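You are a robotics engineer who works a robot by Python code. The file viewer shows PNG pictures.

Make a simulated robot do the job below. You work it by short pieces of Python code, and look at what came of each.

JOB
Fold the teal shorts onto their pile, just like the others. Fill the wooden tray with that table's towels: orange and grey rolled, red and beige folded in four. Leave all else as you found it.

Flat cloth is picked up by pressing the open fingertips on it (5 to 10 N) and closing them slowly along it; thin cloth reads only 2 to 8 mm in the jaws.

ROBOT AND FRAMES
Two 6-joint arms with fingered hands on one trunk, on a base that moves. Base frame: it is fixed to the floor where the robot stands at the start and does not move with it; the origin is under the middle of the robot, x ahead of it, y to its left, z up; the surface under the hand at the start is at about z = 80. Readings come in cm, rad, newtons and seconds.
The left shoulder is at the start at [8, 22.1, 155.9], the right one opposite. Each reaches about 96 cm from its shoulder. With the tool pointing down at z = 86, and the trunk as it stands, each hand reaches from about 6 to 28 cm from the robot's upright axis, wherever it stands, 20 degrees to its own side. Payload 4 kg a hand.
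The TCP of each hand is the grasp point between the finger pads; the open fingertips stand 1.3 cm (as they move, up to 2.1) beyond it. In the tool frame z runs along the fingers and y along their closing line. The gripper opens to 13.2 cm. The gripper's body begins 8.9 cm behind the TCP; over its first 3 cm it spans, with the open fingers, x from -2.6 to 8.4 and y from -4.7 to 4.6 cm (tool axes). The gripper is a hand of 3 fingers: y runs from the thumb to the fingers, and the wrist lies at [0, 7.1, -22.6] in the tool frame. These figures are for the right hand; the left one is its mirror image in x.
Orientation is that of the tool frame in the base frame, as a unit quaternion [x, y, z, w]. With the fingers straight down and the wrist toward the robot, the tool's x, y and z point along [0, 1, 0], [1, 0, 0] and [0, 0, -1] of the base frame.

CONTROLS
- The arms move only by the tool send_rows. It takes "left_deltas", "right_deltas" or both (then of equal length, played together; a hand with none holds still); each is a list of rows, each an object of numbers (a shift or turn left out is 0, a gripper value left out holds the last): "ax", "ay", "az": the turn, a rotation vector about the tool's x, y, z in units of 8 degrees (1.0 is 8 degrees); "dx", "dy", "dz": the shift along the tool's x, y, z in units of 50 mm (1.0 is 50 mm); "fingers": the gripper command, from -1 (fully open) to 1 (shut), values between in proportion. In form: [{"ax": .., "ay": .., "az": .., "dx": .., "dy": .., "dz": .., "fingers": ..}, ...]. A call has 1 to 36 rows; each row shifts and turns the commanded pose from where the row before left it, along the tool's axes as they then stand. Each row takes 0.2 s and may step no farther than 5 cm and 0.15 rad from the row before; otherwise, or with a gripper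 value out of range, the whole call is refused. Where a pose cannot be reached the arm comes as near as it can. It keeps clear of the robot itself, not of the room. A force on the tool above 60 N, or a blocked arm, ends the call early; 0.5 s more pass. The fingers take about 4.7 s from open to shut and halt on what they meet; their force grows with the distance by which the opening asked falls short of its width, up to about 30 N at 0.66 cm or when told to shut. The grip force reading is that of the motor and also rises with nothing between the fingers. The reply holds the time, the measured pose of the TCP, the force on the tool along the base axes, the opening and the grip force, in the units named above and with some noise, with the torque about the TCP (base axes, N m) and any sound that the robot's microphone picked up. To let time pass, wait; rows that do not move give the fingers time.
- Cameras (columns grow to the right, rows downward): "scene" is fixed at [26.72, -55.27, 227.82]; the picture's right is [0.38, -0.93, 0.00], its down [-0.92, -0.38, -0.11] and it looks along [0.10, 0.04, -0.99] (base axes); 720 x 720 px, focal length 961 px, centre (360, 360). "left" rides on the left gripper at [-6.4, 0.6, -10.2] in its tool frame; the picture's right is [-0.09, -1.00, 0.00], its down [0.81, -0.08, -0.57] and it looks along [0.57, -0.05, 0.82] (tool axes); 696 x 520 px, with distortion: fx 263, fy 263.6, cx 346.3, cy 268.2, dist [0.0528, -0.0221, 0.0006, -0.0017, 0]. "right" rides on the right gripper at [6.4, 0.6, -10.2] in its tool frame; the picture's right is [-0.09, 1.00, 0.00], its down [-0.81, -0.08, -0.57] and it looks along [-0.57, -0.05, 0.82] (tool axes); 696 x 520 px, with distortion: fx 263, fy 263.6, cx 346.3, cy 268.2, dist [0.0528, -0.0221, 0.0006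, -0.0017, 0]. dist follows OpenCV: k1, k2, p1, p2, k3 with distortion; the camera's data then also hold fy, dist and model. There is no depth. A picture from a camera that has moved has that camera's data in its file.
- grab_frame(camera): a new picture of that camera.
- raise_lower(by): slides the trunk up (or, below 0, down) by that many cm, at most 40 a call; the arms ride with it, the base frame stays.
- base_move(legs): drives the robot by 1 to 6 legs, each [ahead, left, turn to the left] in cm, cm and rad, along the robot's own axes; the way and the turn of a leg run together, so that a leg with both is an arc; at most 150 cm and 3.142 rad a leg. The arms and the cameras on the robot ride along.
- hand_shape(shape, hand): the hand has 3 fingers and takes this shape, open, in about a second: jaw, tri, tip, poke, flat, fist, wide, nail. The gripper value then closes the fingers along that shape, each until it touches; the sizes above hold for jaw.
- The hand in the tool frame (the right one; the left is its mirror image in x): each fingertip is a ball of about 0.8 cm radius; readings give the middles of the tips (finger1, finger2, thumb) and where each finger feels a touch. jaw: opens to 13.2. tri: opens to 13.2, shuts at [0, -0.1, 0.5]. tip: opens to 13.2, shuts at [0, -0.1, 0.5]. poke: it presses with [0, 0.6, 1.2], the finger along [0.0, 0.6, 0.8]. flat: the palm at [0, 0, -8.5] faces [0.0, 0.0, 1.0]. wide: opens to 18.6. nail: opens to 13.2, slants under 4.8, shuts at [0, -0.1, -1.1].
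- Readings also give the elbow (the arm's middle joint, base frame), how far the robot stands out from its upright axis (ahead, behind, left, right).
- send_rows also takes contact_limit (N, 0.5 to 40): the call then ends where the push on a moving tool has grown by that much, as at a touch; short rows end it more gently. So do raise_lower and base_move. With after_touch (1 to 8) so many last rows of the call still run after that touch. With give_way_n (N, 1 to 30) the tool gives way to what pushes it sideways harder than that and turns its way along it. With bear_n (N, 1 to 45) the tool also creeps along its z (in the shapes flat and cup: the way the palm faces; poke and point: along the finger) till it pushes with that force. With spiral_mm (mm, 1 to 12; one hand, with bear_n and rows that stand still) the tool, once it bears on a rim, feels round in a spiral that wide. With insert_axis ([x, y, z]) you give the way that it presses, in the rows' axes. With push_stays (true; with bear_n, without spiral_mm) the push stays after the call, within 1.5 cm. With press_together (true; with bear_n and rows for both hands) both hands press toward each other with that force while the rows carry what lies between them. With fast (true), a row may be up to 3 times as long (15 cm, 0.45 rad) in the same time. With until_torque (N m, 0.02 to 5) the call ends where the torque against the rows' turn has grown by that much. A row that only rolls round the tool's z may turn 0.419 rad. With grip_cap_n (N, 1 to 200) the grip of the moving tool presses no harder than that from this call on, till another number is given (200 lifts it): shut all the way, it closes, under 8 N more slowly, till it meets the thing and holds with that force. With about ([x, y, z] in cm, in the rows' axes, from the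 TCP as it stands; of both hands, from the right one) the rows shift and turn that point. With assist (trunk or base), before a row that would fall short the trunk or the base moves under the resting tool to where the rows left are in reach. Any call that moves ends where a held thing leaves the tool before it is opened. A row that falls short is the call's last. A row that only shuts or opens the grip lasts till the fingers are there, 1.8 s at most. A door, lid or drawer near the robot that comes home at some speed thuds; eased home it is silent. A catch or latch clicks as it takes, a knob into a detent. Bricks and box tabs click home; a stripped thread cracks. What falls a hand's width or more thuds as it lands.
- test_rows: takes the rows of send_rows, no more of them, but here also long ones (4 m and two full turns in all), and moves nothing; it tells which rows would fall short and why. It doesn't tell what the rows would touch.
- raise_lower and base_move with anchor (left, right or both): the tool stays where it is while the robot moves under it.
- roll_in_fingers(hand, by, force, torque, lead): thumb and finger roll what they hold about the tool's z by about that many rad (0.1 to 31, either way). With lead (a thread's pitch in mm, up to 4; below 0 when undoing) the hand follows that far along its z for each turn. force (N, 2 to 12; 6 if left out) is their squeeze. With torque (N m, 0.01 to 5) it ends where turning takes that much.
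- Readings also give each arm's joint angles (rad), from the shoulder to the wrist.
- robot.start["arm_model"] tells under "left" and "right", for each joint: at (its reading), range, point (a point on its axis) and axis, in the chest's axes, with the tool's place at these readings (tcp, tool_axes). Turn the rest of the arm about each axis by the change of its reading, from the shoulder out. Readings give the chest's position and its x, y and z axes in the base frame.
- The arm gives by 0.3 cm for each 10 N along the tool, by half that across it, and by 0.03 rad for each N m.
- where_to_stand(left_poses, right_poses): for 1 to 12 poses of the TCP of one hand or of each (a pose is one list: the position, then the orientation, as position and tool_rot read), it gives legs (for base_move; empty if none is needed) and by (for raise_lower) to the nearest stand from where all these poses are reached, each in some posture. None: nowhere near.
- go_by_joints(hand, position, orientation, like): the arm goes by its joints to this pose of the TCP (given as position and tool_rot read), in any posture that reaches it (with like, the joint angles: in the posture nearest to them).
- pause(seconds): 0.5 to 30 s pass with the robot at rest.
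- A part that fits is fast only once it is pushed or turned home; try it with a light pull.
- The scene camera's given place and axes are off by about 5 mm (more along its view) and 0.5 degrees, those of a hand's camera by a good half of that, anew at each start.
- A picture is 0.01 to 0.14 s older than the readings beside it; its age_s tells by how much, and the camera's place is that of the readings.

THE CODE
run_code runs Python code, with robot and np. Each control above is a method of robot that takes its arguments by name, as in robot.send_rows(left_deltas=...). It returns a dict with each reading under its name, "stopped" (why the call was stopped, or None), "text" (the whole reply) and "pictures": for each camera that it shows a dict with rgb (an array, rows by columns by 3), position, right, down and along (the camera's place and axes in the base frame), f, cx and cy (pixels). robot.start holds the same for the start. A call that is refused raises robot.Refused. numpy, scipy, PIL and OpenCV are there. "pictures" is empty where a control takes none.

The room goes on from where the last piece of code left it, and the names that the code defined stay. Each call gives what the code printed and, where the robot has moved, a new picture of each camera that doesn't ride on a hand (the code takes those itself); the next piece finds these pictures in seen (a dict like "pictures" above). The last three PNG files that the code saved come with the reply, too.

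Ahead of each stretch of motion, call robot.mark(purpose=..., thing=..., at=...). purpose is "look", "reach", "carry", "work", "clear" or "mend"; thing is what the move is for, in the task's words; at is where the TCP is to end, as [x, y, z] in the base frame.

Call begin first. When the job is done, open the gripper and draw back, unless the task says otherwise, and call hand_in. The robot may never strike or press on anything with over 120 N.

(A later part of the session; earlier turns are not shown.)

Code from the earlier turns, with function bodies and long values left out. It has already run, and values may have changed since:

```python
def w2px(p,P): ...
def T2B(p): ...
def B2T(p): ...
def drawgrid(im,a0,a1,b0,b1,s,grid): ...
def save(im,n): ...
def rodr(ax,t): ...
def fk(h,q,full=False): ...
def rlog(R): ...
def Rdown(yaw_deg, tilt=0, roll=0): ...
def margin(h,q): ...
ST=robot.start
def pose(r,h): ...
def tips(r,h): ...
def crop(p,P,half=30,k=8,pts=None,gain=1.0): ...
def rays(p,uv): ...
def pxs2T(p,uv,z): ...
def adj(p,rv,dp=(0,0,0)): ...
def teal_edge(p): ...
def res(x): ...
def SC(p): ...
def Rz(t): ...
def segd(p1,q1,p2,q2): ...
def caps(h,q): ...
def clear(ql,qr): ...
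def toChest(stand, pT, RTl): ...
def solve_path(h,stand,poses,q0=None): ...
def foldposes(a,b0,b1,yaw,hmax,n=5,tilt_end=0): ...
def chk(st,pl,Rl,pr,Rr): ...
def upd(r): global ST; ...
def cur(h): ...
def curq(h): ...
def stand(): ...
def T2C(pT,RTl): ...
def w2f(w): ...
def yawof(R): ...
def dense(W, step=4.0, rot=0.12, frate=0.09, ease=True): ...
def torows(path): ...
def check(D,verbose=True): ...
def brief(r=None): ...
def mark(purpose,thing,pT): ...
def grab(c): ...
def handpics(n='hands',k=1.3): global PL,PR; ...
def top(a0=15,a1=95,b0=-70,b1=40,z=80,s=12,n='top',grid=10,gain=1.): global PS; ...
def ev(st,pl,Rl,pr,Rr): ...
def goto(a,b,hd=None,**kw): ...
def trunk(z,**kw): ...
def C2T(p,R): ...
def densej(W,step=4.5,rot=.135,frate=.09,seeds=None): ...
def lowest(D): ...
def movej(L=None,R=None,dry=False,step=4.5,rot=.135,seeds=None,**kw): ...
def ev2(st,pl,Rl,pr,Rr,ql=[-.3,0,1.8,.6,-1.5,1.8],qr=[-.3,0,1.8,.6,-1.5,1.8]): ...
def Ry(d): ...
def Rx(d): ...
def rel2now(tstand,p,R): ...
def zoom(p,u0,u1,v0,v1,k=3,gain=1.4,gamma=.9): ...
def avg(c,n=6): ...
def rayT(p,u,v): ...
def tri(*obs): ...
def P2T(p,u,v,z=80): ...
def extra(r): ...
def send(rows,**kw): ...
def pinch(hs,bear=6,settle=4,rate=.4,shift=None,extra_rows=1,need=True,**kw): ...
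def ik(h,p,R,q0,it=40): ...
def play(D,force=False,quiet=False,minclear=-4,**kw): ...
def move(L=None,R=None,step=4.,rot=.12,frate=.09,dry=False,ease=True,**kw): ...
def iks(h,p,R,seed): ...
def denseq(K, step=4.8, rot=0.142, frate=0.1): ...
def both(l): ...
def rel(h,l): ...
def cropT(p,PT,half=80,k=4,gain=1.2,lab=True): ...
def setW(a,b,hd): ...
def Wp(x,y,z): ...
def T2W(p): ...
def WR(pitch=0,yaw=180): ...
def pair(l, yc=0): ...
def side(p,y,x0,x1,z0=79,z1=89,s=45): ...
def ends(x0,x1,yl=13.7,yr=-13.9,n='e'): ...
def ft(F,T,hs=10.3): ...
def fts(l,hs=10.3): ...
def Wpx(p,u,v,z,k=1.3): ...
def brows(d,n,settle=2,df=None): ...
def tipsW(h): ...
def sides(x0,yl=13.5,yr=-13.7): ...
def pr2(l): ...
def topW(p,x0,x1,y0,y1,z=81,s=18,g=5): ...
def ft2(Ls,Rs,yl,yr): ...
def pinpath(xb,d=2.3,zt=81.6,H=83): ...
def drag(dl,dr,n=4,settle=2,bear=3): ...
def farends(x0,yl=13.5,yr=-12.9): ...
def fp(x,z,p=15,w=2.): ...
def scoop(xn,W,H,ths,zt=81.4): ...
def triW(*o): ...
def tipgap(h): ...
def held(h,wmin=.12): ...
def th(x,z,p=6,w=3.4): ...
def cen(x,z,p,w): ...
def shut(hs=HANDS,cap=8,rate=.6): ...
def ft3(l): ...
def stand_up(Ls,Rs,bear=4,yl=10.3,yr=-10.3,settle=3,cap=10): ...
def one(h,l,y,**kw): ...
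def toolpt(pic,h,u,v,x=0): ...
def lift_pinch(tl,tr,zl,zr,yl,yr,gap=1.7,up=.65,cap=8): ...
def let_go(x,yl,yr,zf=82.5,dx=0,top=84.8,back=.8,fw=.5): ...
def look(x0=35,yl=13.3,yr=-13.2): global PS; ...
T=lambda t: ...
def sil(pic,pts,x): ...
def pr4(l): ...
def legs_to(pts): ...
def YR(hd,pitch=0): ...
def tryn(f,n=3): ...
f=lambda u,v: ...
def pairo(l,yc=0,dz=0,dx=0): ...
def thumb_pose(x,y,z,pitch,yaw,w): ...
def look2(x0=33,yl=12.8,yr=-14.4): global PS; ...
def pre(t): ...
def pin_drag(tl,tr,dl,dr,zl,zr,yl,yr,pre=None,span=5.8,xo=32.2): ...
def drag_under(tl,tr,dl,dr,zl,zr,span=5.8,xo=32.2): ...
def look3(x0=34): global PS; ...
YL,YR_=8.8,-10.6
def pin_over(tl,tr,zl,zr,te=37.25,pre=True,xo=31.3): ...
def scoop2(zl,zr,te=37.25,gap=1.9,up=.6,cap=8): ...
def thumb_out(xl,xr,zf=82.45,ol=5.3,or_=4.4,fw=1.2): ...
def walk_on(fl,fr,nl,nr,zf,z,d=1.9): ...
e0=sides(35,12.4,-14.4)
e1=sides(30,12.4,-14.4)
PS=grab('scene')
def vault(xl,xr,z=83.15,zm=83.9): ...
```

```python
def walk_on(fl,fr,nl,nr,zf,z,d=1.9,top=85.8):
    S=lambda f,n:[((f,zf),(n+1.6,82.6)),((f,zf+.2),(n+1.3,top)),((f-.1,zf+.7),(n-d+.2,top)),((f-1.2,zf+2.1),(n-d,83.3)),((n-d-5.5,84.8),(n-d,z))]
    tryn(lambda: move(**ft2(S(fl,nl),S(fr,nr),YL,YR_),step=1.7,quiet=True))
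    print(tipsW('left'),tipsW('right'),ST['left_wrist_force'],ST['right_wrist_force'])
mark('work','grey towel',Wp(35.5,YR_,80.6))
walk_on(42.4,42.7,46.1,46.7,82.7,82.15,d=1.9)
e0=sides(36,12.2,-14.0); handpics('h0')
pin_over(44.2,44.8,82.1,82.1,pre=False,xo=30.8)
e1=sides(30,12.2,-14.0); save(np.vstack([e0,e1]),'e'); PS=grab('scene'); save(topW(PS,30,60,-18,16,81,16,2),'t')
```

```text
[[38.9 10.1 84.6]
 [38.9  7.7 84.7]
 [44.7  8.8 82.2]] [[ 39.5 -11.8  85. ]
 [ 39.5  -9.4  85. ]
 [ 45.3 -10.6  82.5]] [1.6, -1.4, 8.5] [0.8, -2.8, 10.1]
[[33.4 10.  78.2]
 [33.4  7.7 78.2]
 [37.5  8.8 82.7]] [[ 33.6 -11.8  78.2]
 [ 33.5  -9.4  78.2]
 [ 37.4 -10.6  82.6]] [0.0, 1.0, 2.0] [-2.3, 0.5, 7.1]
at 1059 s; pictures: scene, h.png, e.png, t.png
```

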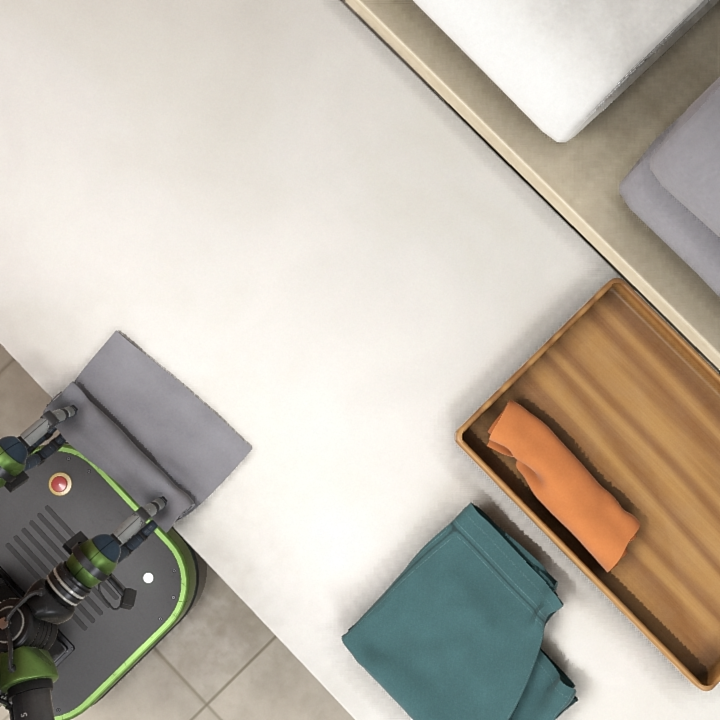

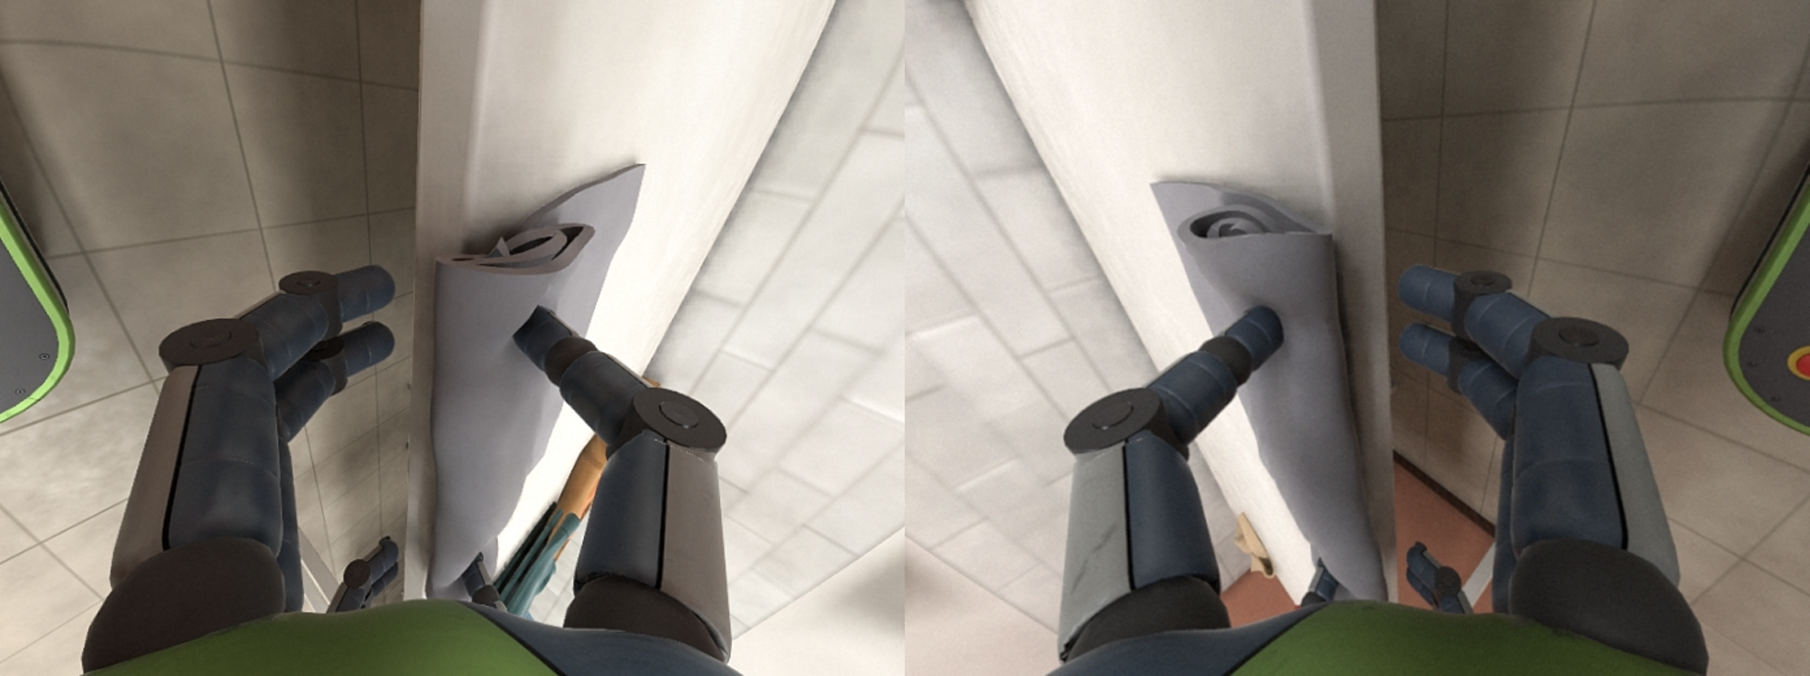

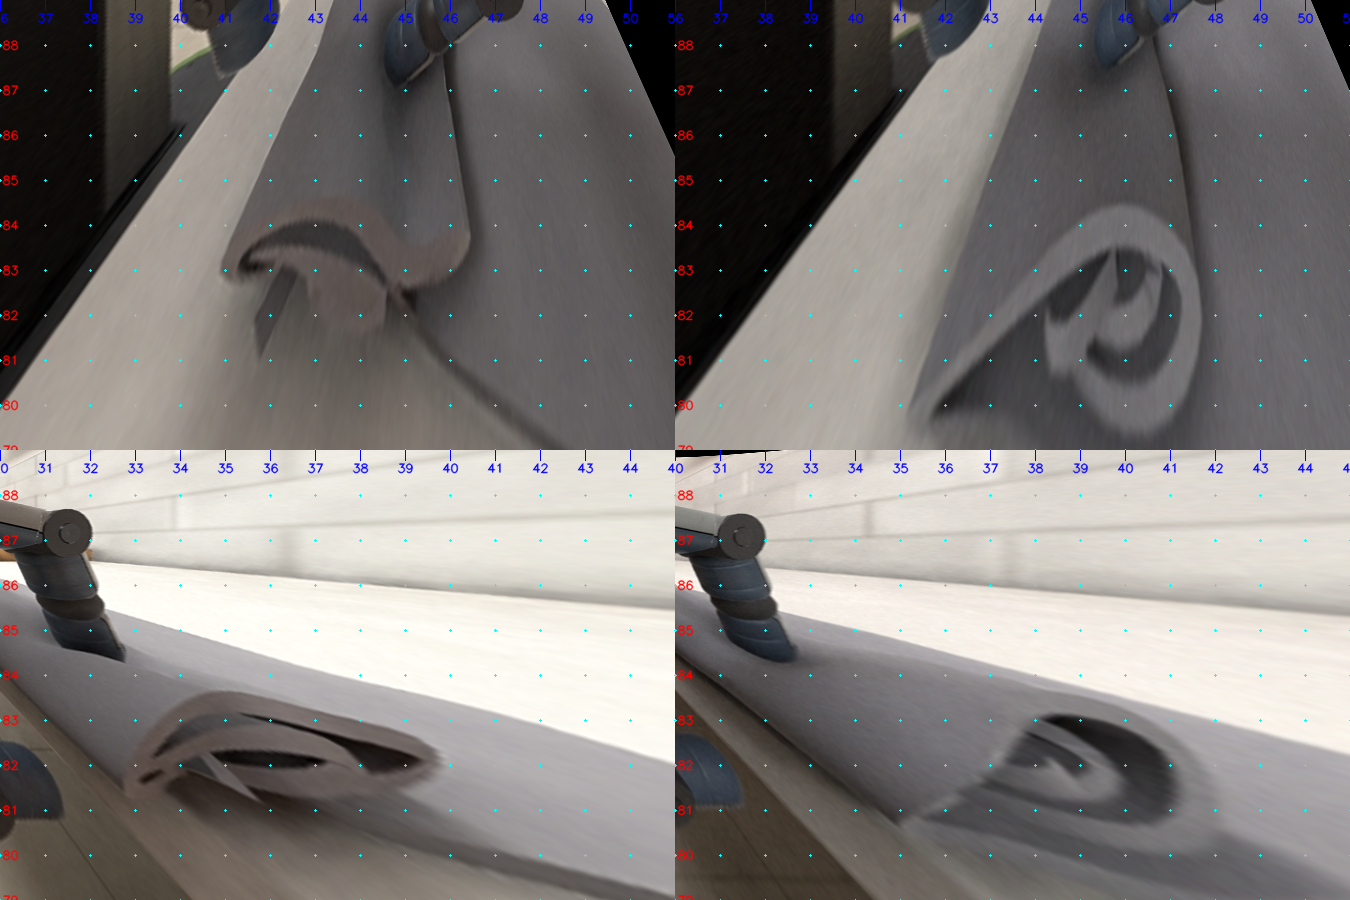

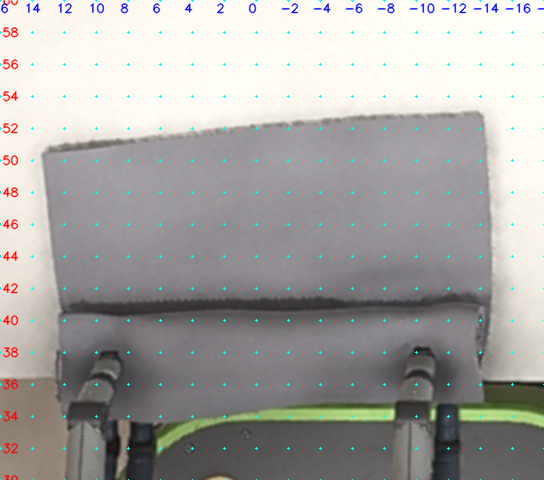

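```python
import time, linecache
print(brief())
```

```text
L [17.2 -4.7 80.5] yaw 180 z [ 0.73 -0.   -0.68] w 4.41 g 4.6 F [-0.4  0.9  2. ] tipz [78.2 78.2 82.7]
R [ 17.2 -24.1  80.3] yaw -180 z [ 0.73 -0.   -0.69] w 4.29 g 3.4 F [-2.3 -0.5  7.1] tipz [78.2 78.2 82.6]
t 1058.4 stand [-17.7 -13.6  -0.  139.9] stopped: None
None
at 1059 s; pictures: none, as the robot has not moved
```

```python
look3(32)
print(tipsW('left'),tipsW('right'))
```

```text
[[33.4 10.  78.2]
 [33.4  7.7 78.2]
 [37.5  8.8 82.7]] [[ 33.6 -11.8  78.2]
 [ 33.5  -9.4  78.2]
 [ 37.4 -10.6  82.6]]
at 1059 s; pictures: h.png, t.png, z.png
```

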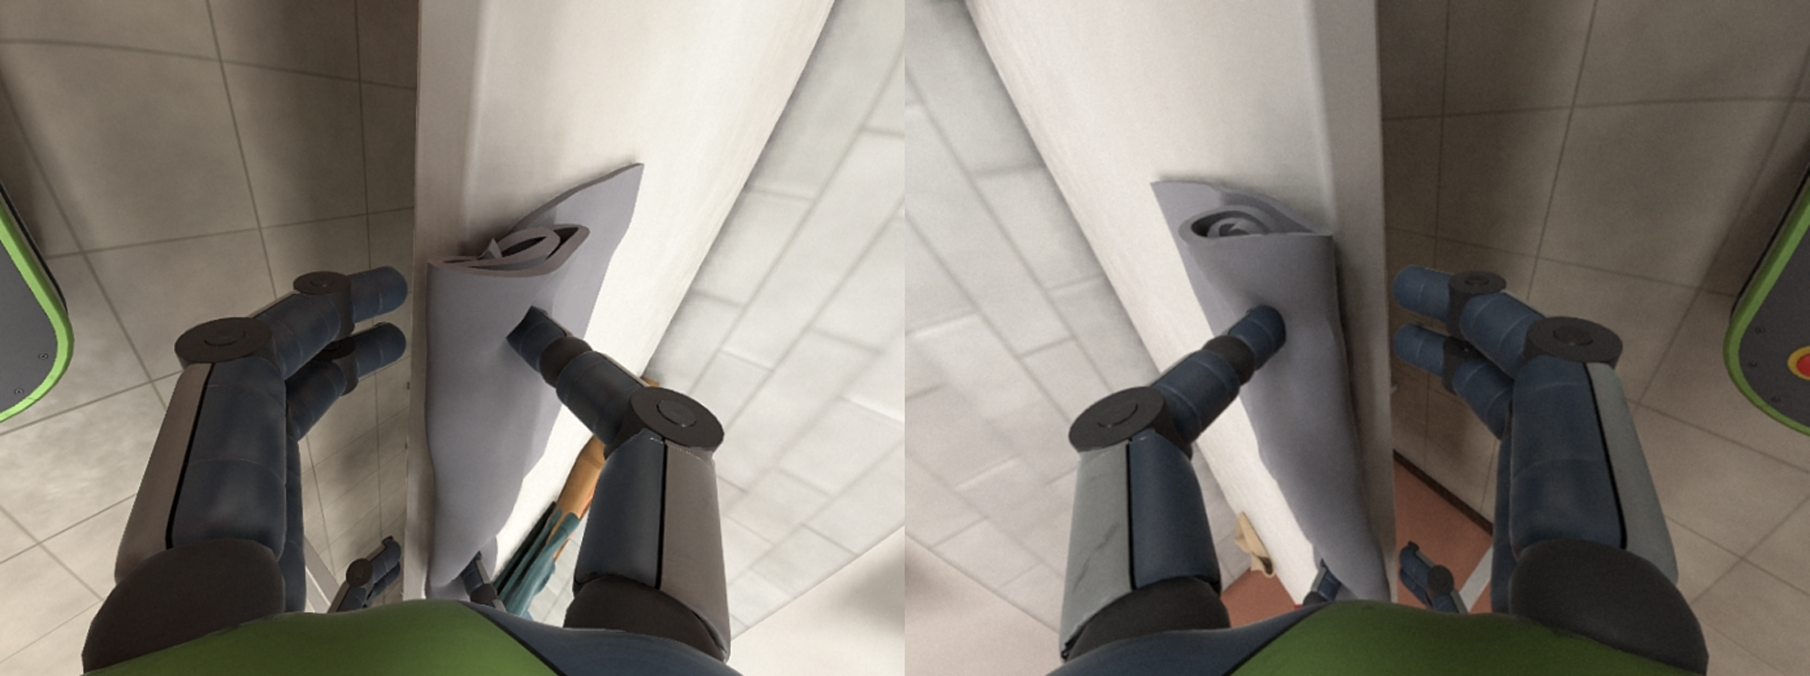

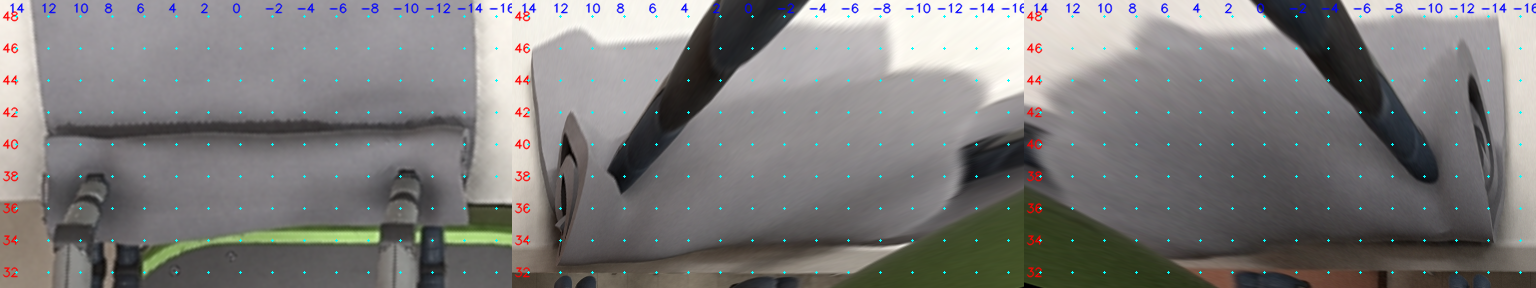

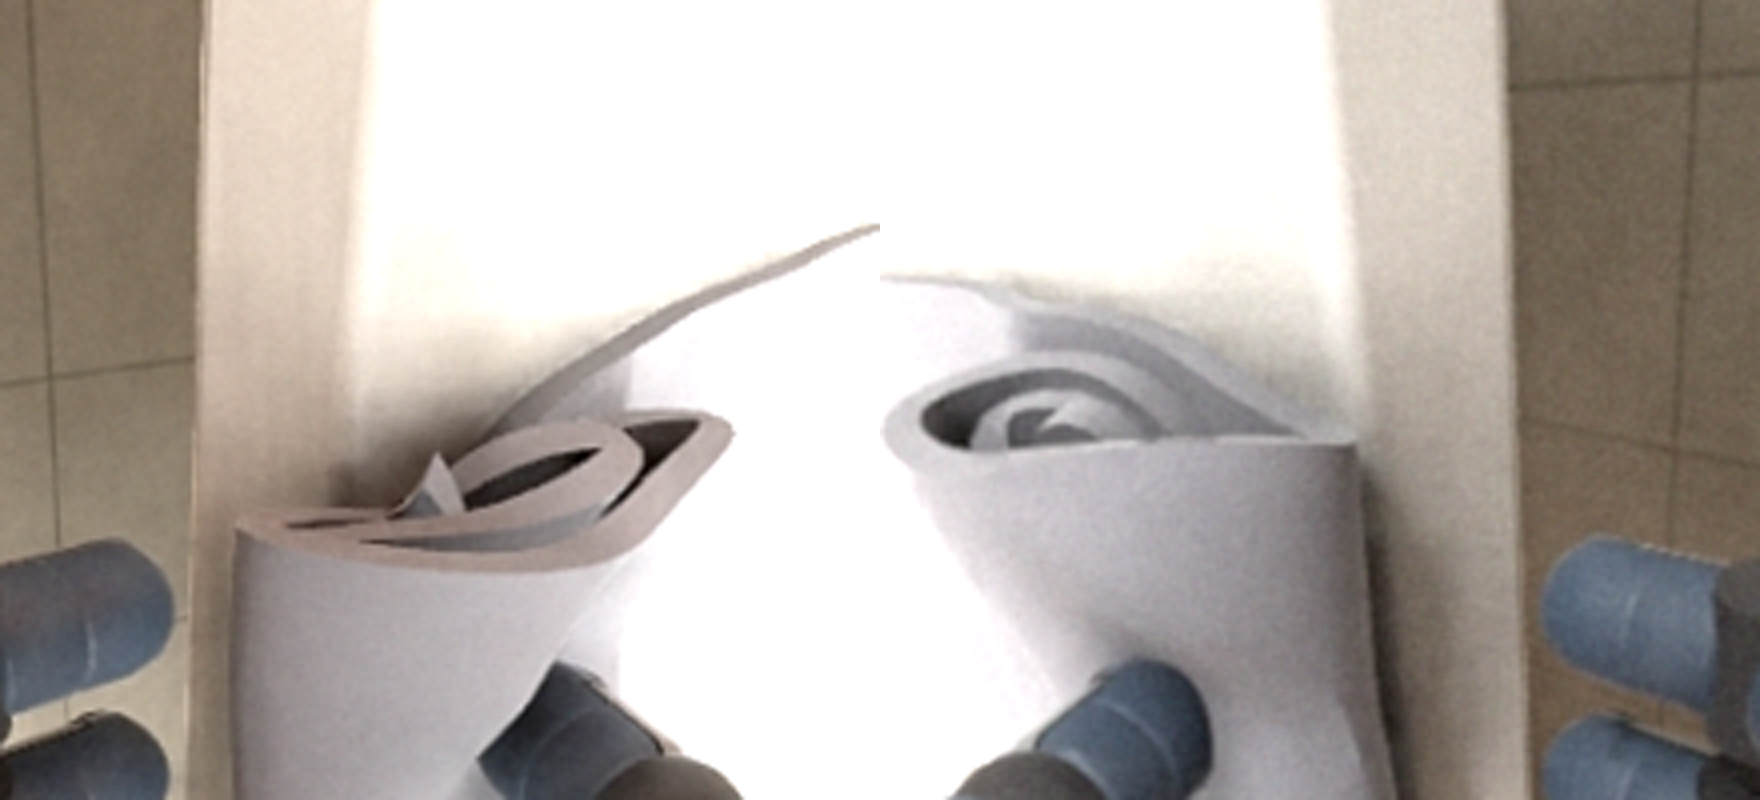

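```python
mark('work','grey towel',Wp(35.5,YR_,80.4))
one('right',[((33.2,79.4),(37.6,84.3)),((33.2,79.4),(38.8,84.1)),((33.3,78.6),(38.7,82.7)),((33.4,78.2),(37.25,82.55))],YR_,step=1.2,quiet=True)
print(tipsW('right'),ST['right_wrist_force'])
look3(32)
```

```text
[[ 33.5 -11.8  78.1]
 [ 33.5  -9.4  78.2]
 [ 37.4 -10.6  82.7]] [-2.2, 1.3, 7.0]
at 1061 s; pictures: scene, h.png, t.png, z.png
```

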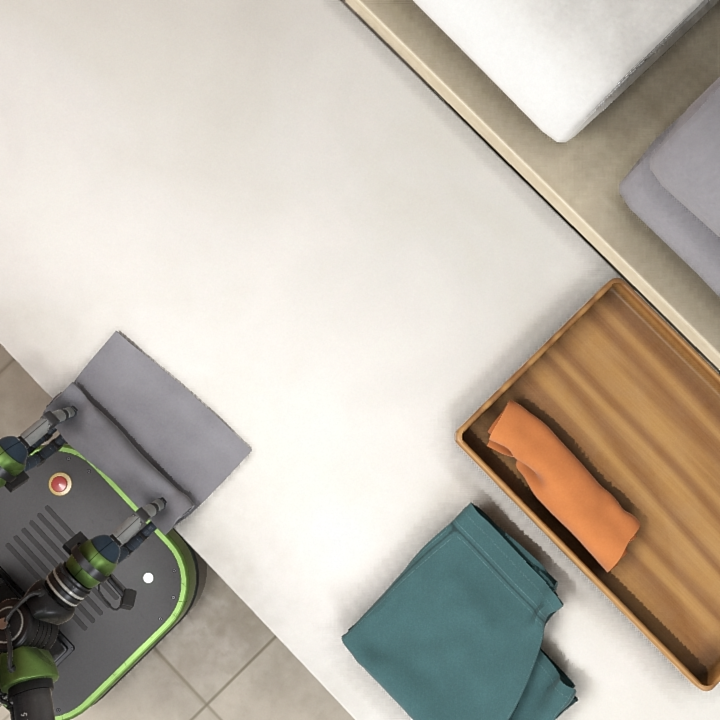

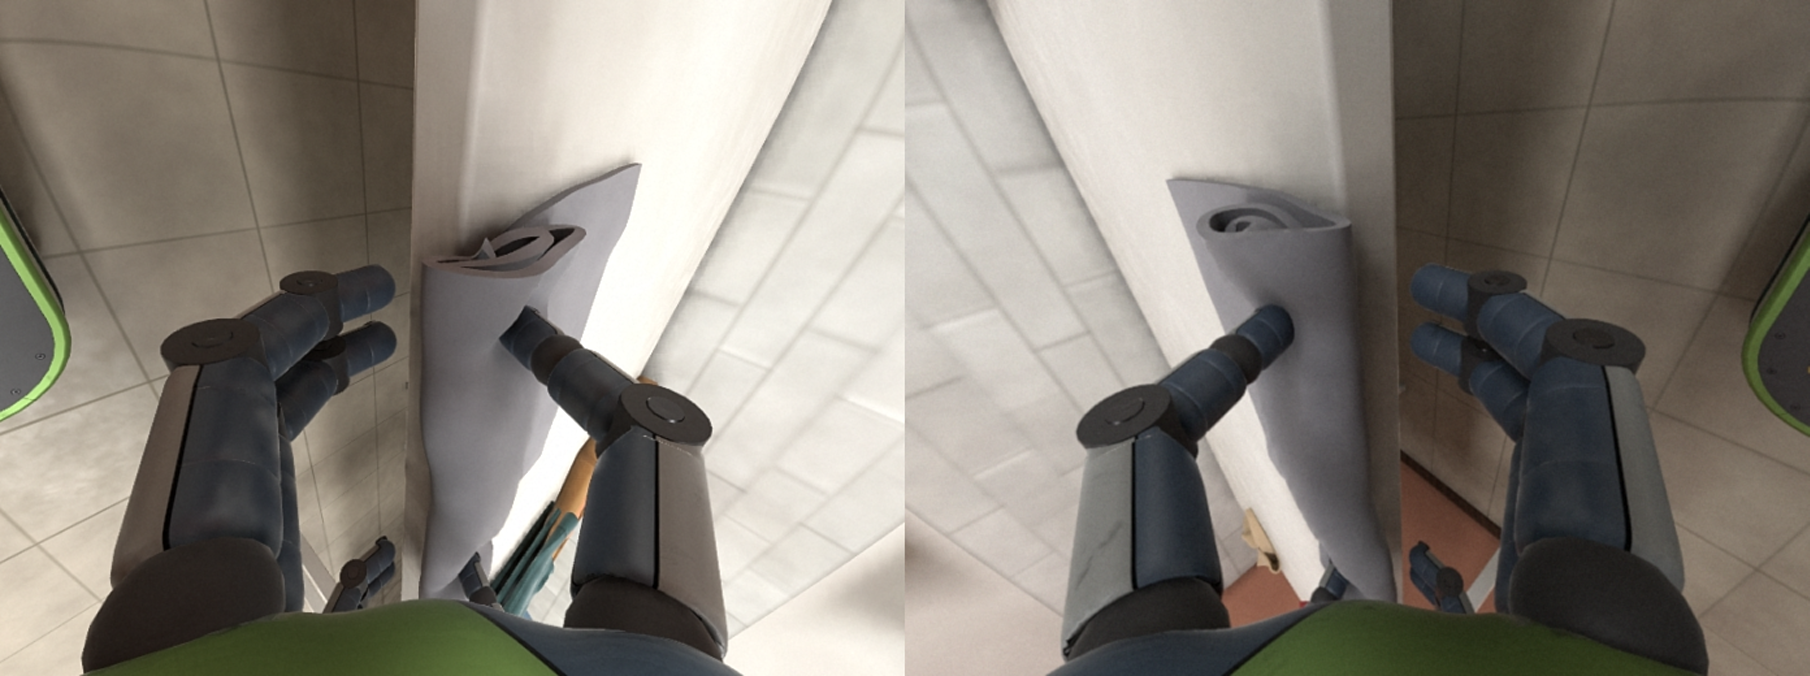

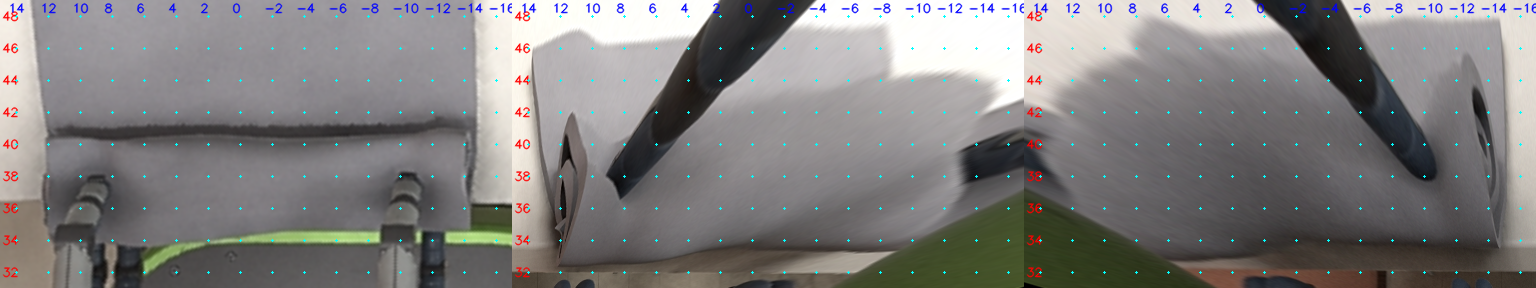

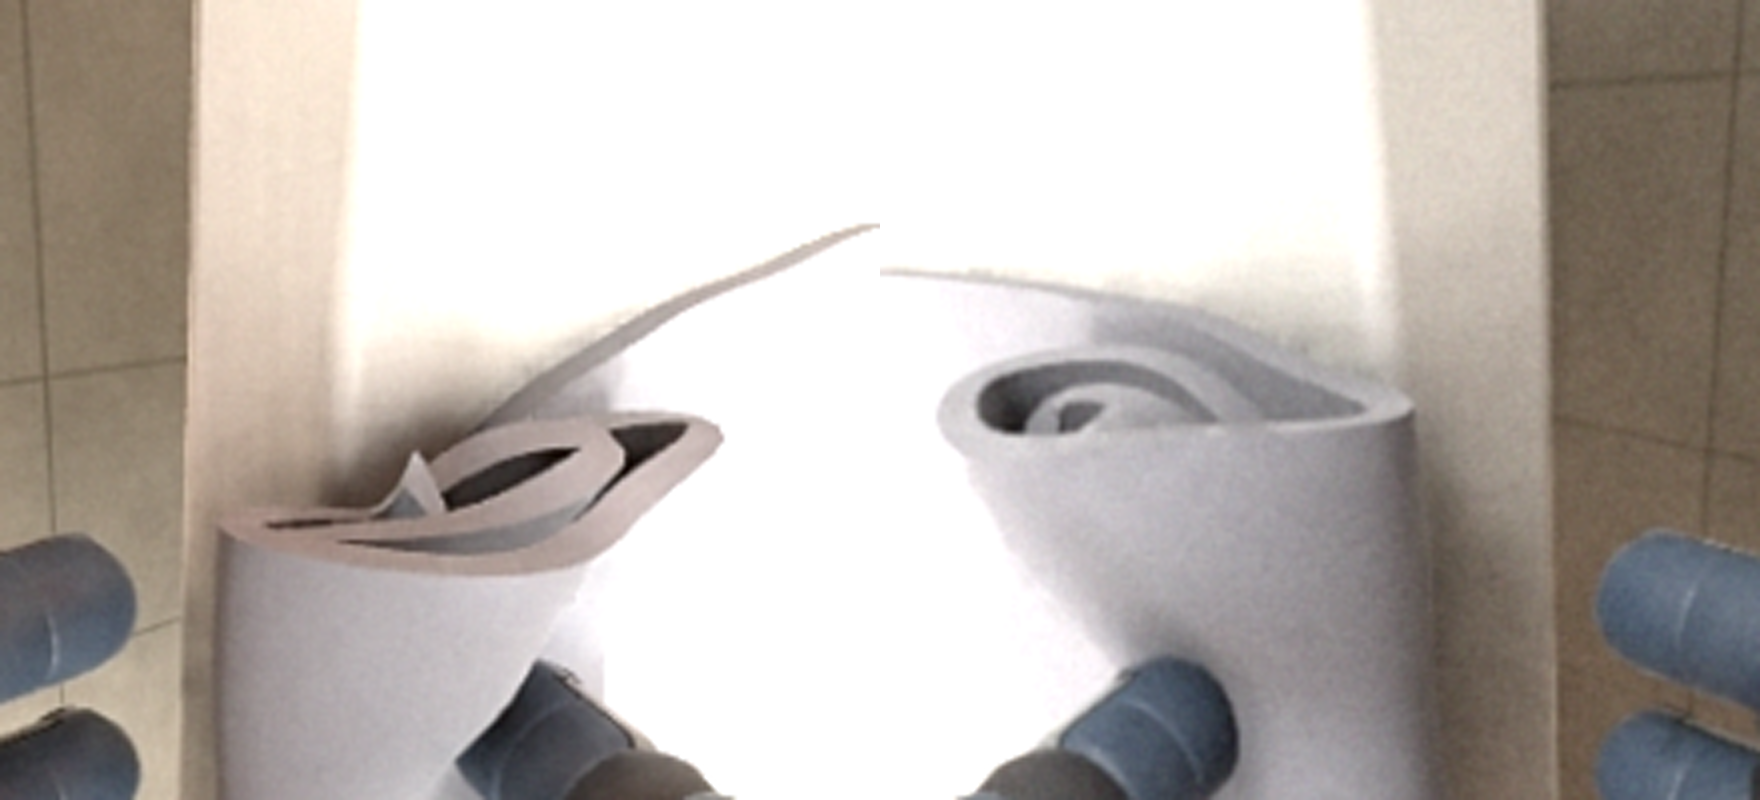

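```python
mark('work','grey towel',Wp(36.3,YL,82.6))
scoop2(82.35,82.35,gap=2.1)
look3(32)
```

```text
L [18.9 -4.7 82.9] yaw 180 z [-0.28 -0.   -0.96] w 1.83 g 8.2 F [ 1.2 -0.5  3.6] tipz [82.8 82.8 82.2]
R [ 19.  -24.1  83.2] yaw -180 z [-0.27  0.01 -0.96] w 1.4 g 8.7 F [ 1.3 -0.1  5.1] tipz [83.1 83.2 82.7]
t 1066.4 stand [-17.7 -13.6  -0.  139.9] stopped: None
[3.16, 2.61]
at 1066 s; pictures: scene, h.png, t.png, z.png
```

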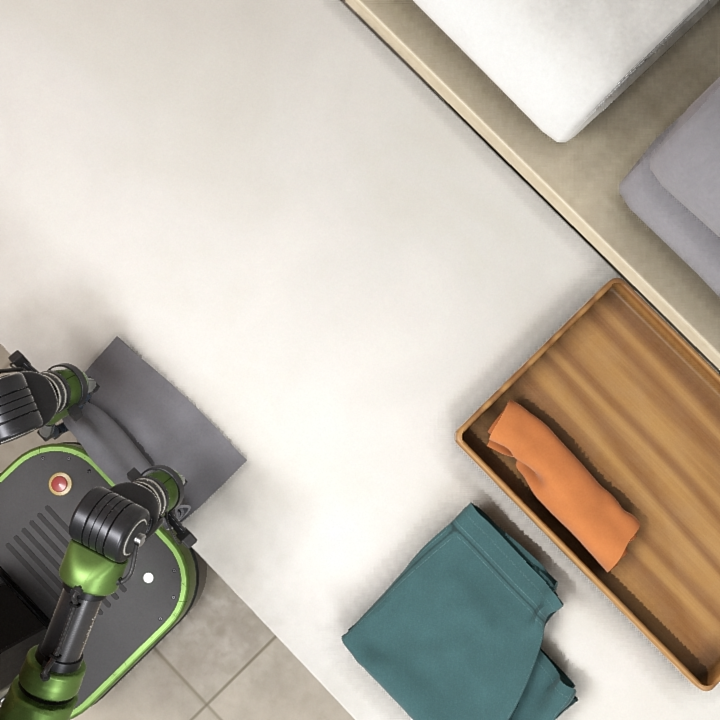

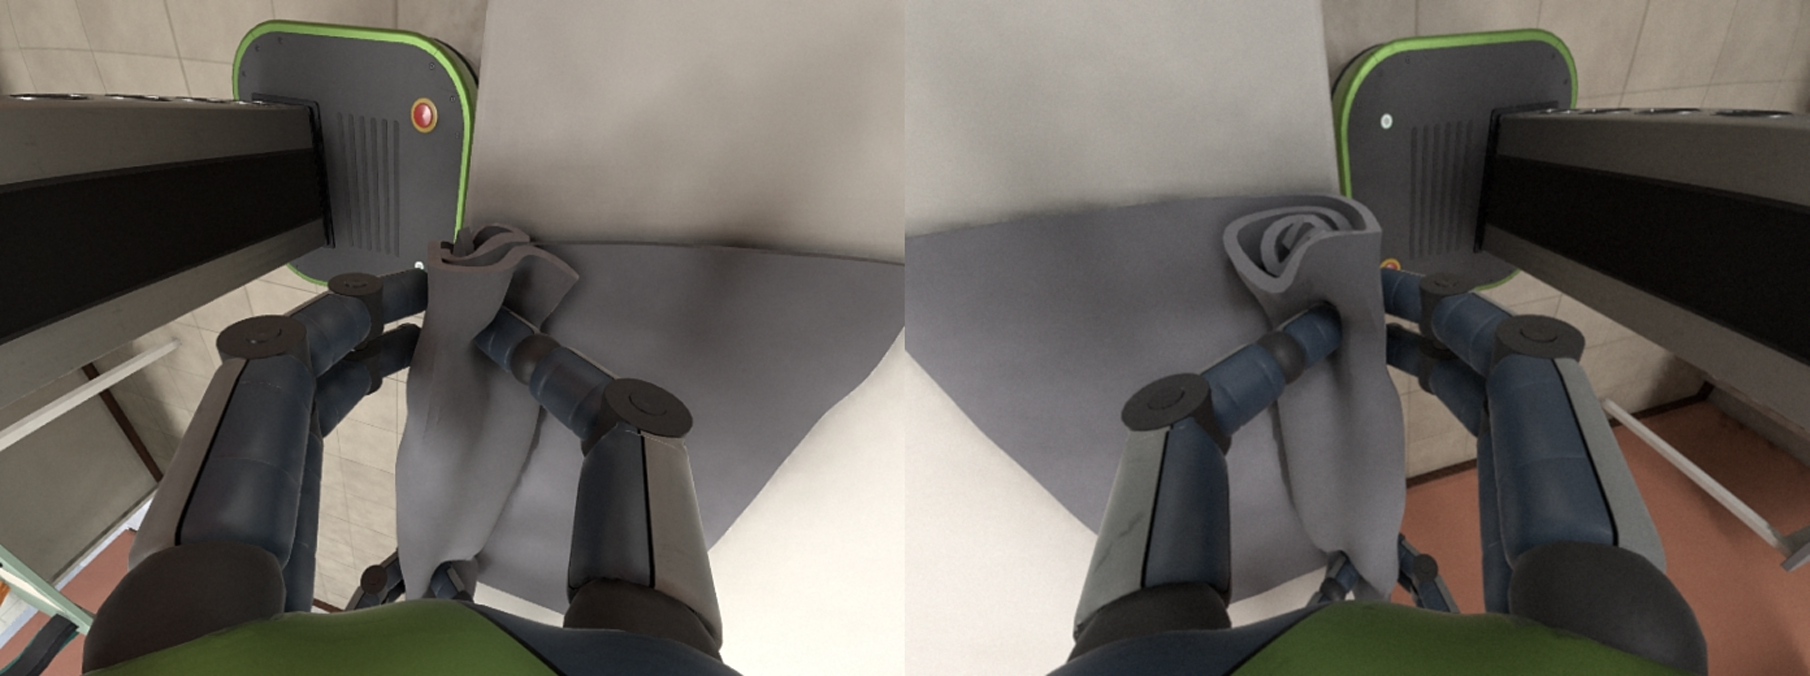

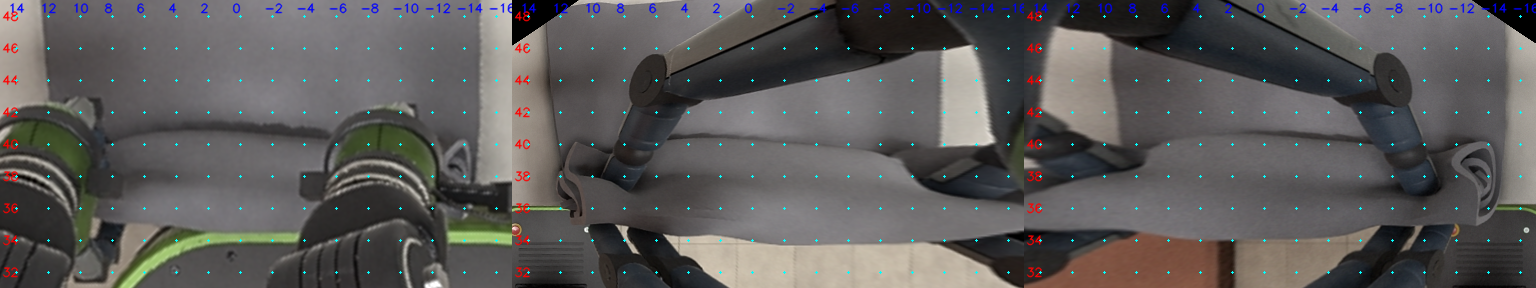

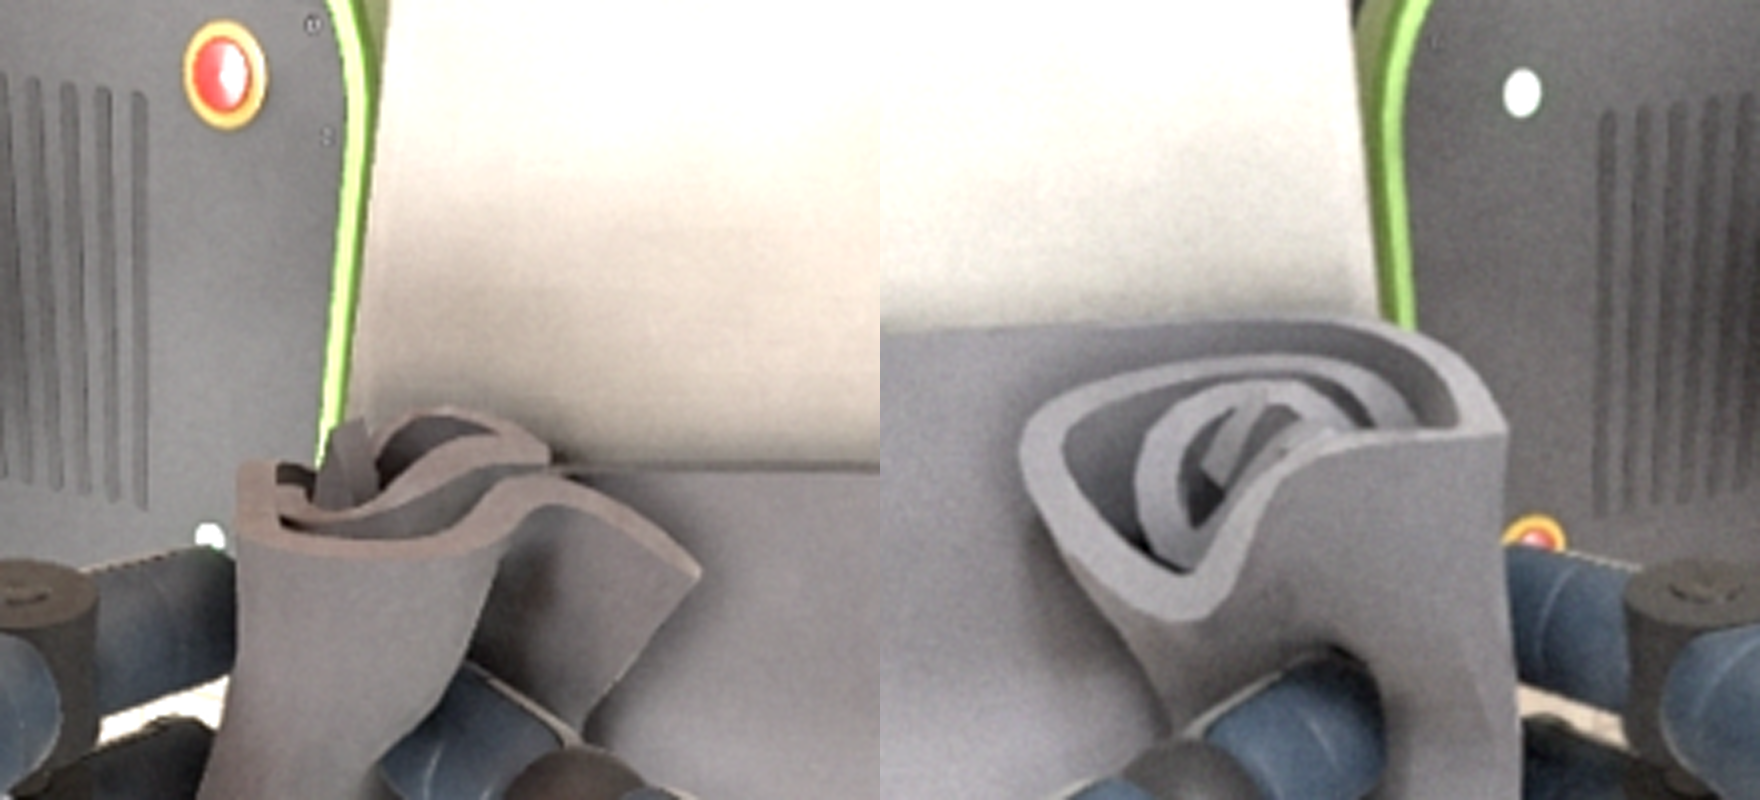

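```python
mark('work','grey towel',Wp(42.4,YL,83.4))
vault(42.4,42.7,z=83.4,zm=84.3)
look3(34)
```

```text
[[41.2 10.  84. ]
 [41.2  7.6 84.2]
 [43.   8.8 81.7]] [[ 41.4 -11.8  84. ]
 [ 41.4  -9.5  84. ]
 [ 42.8 -10.7  82. ]] 3.0700000000000003 2.49
at 1069 s; pictures: scene, h.png, t.png, z.png
```

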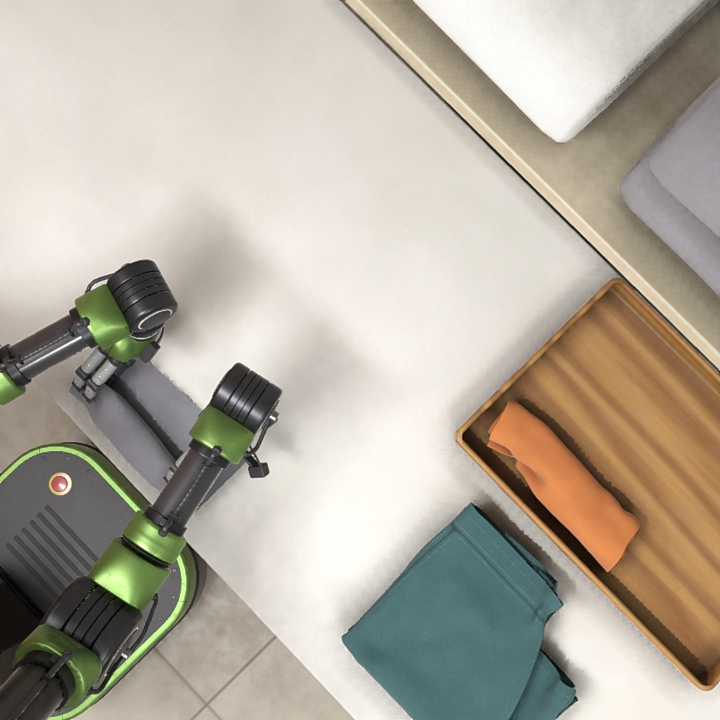

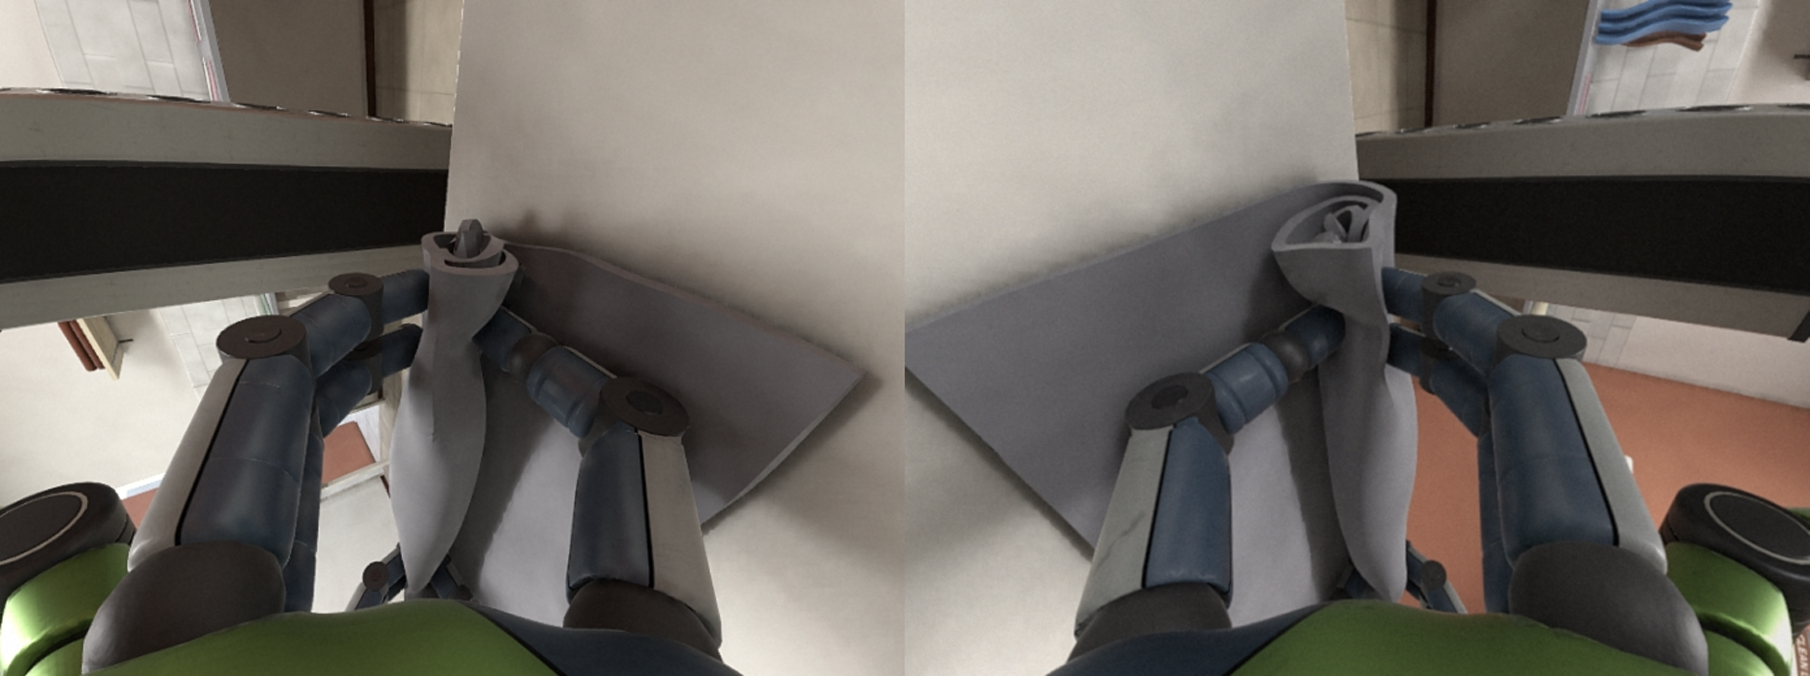

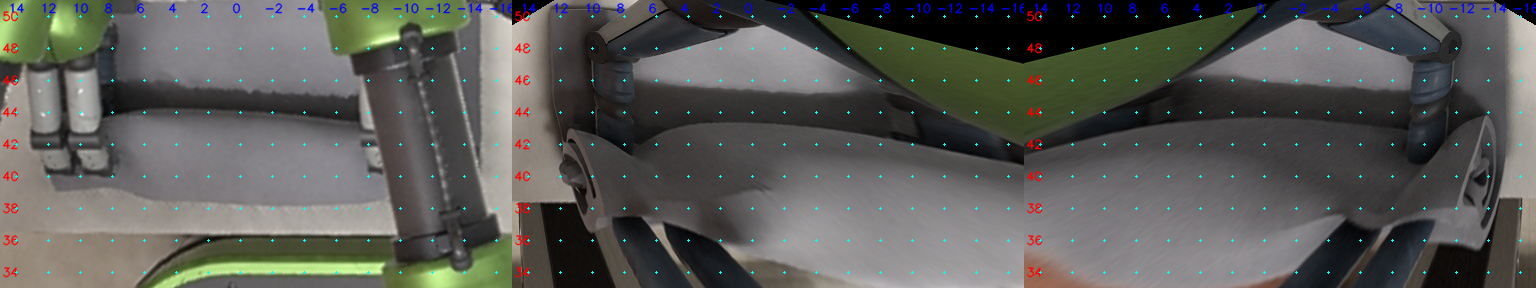

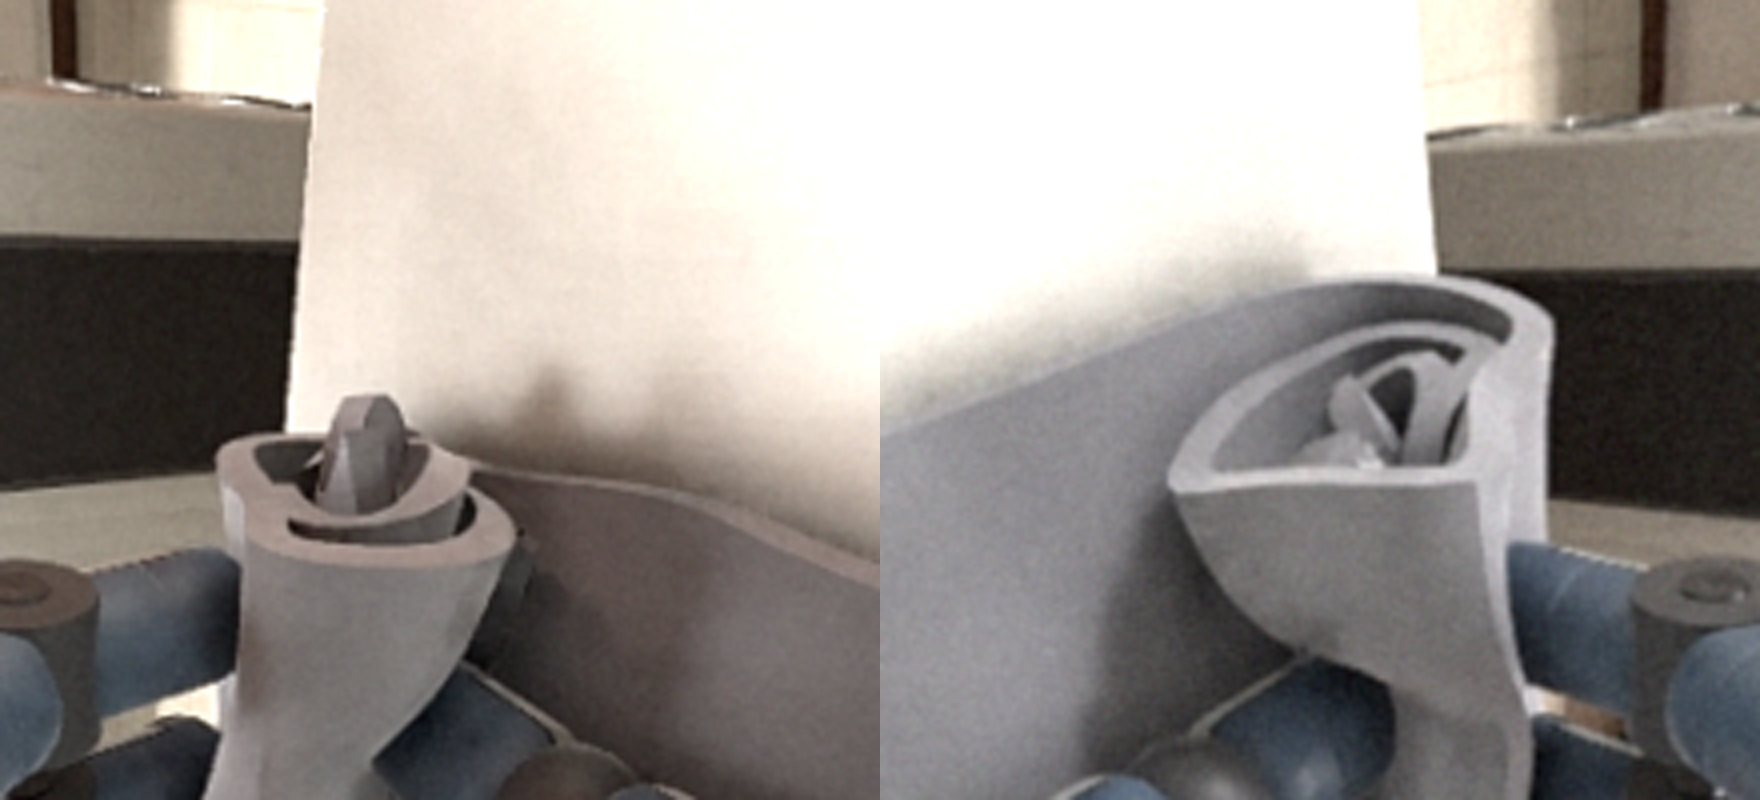

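```python
mark('work','grey towel',Wp(45.5,YL,82.5))
thumb_out(42.3,42.5,zf=82.95,ol=5.8,or_=5.8,fw=1.4)
look3(36)
```

```text
[[42.7 10.  83.1]
 [42.7  7.6 83.1]
 [48.2  8.8 82. ]] [[ 43.1 -11.8  83. ]
 [ 43.1  -9.4  83. ]
 [ 48.6 -10.6  82.2]] [-0.6, -0.7, 5.4] [-1.1, 0.9, 5.7]
at 1072 s; pictures: scene, h.png, t.png, z.png
```

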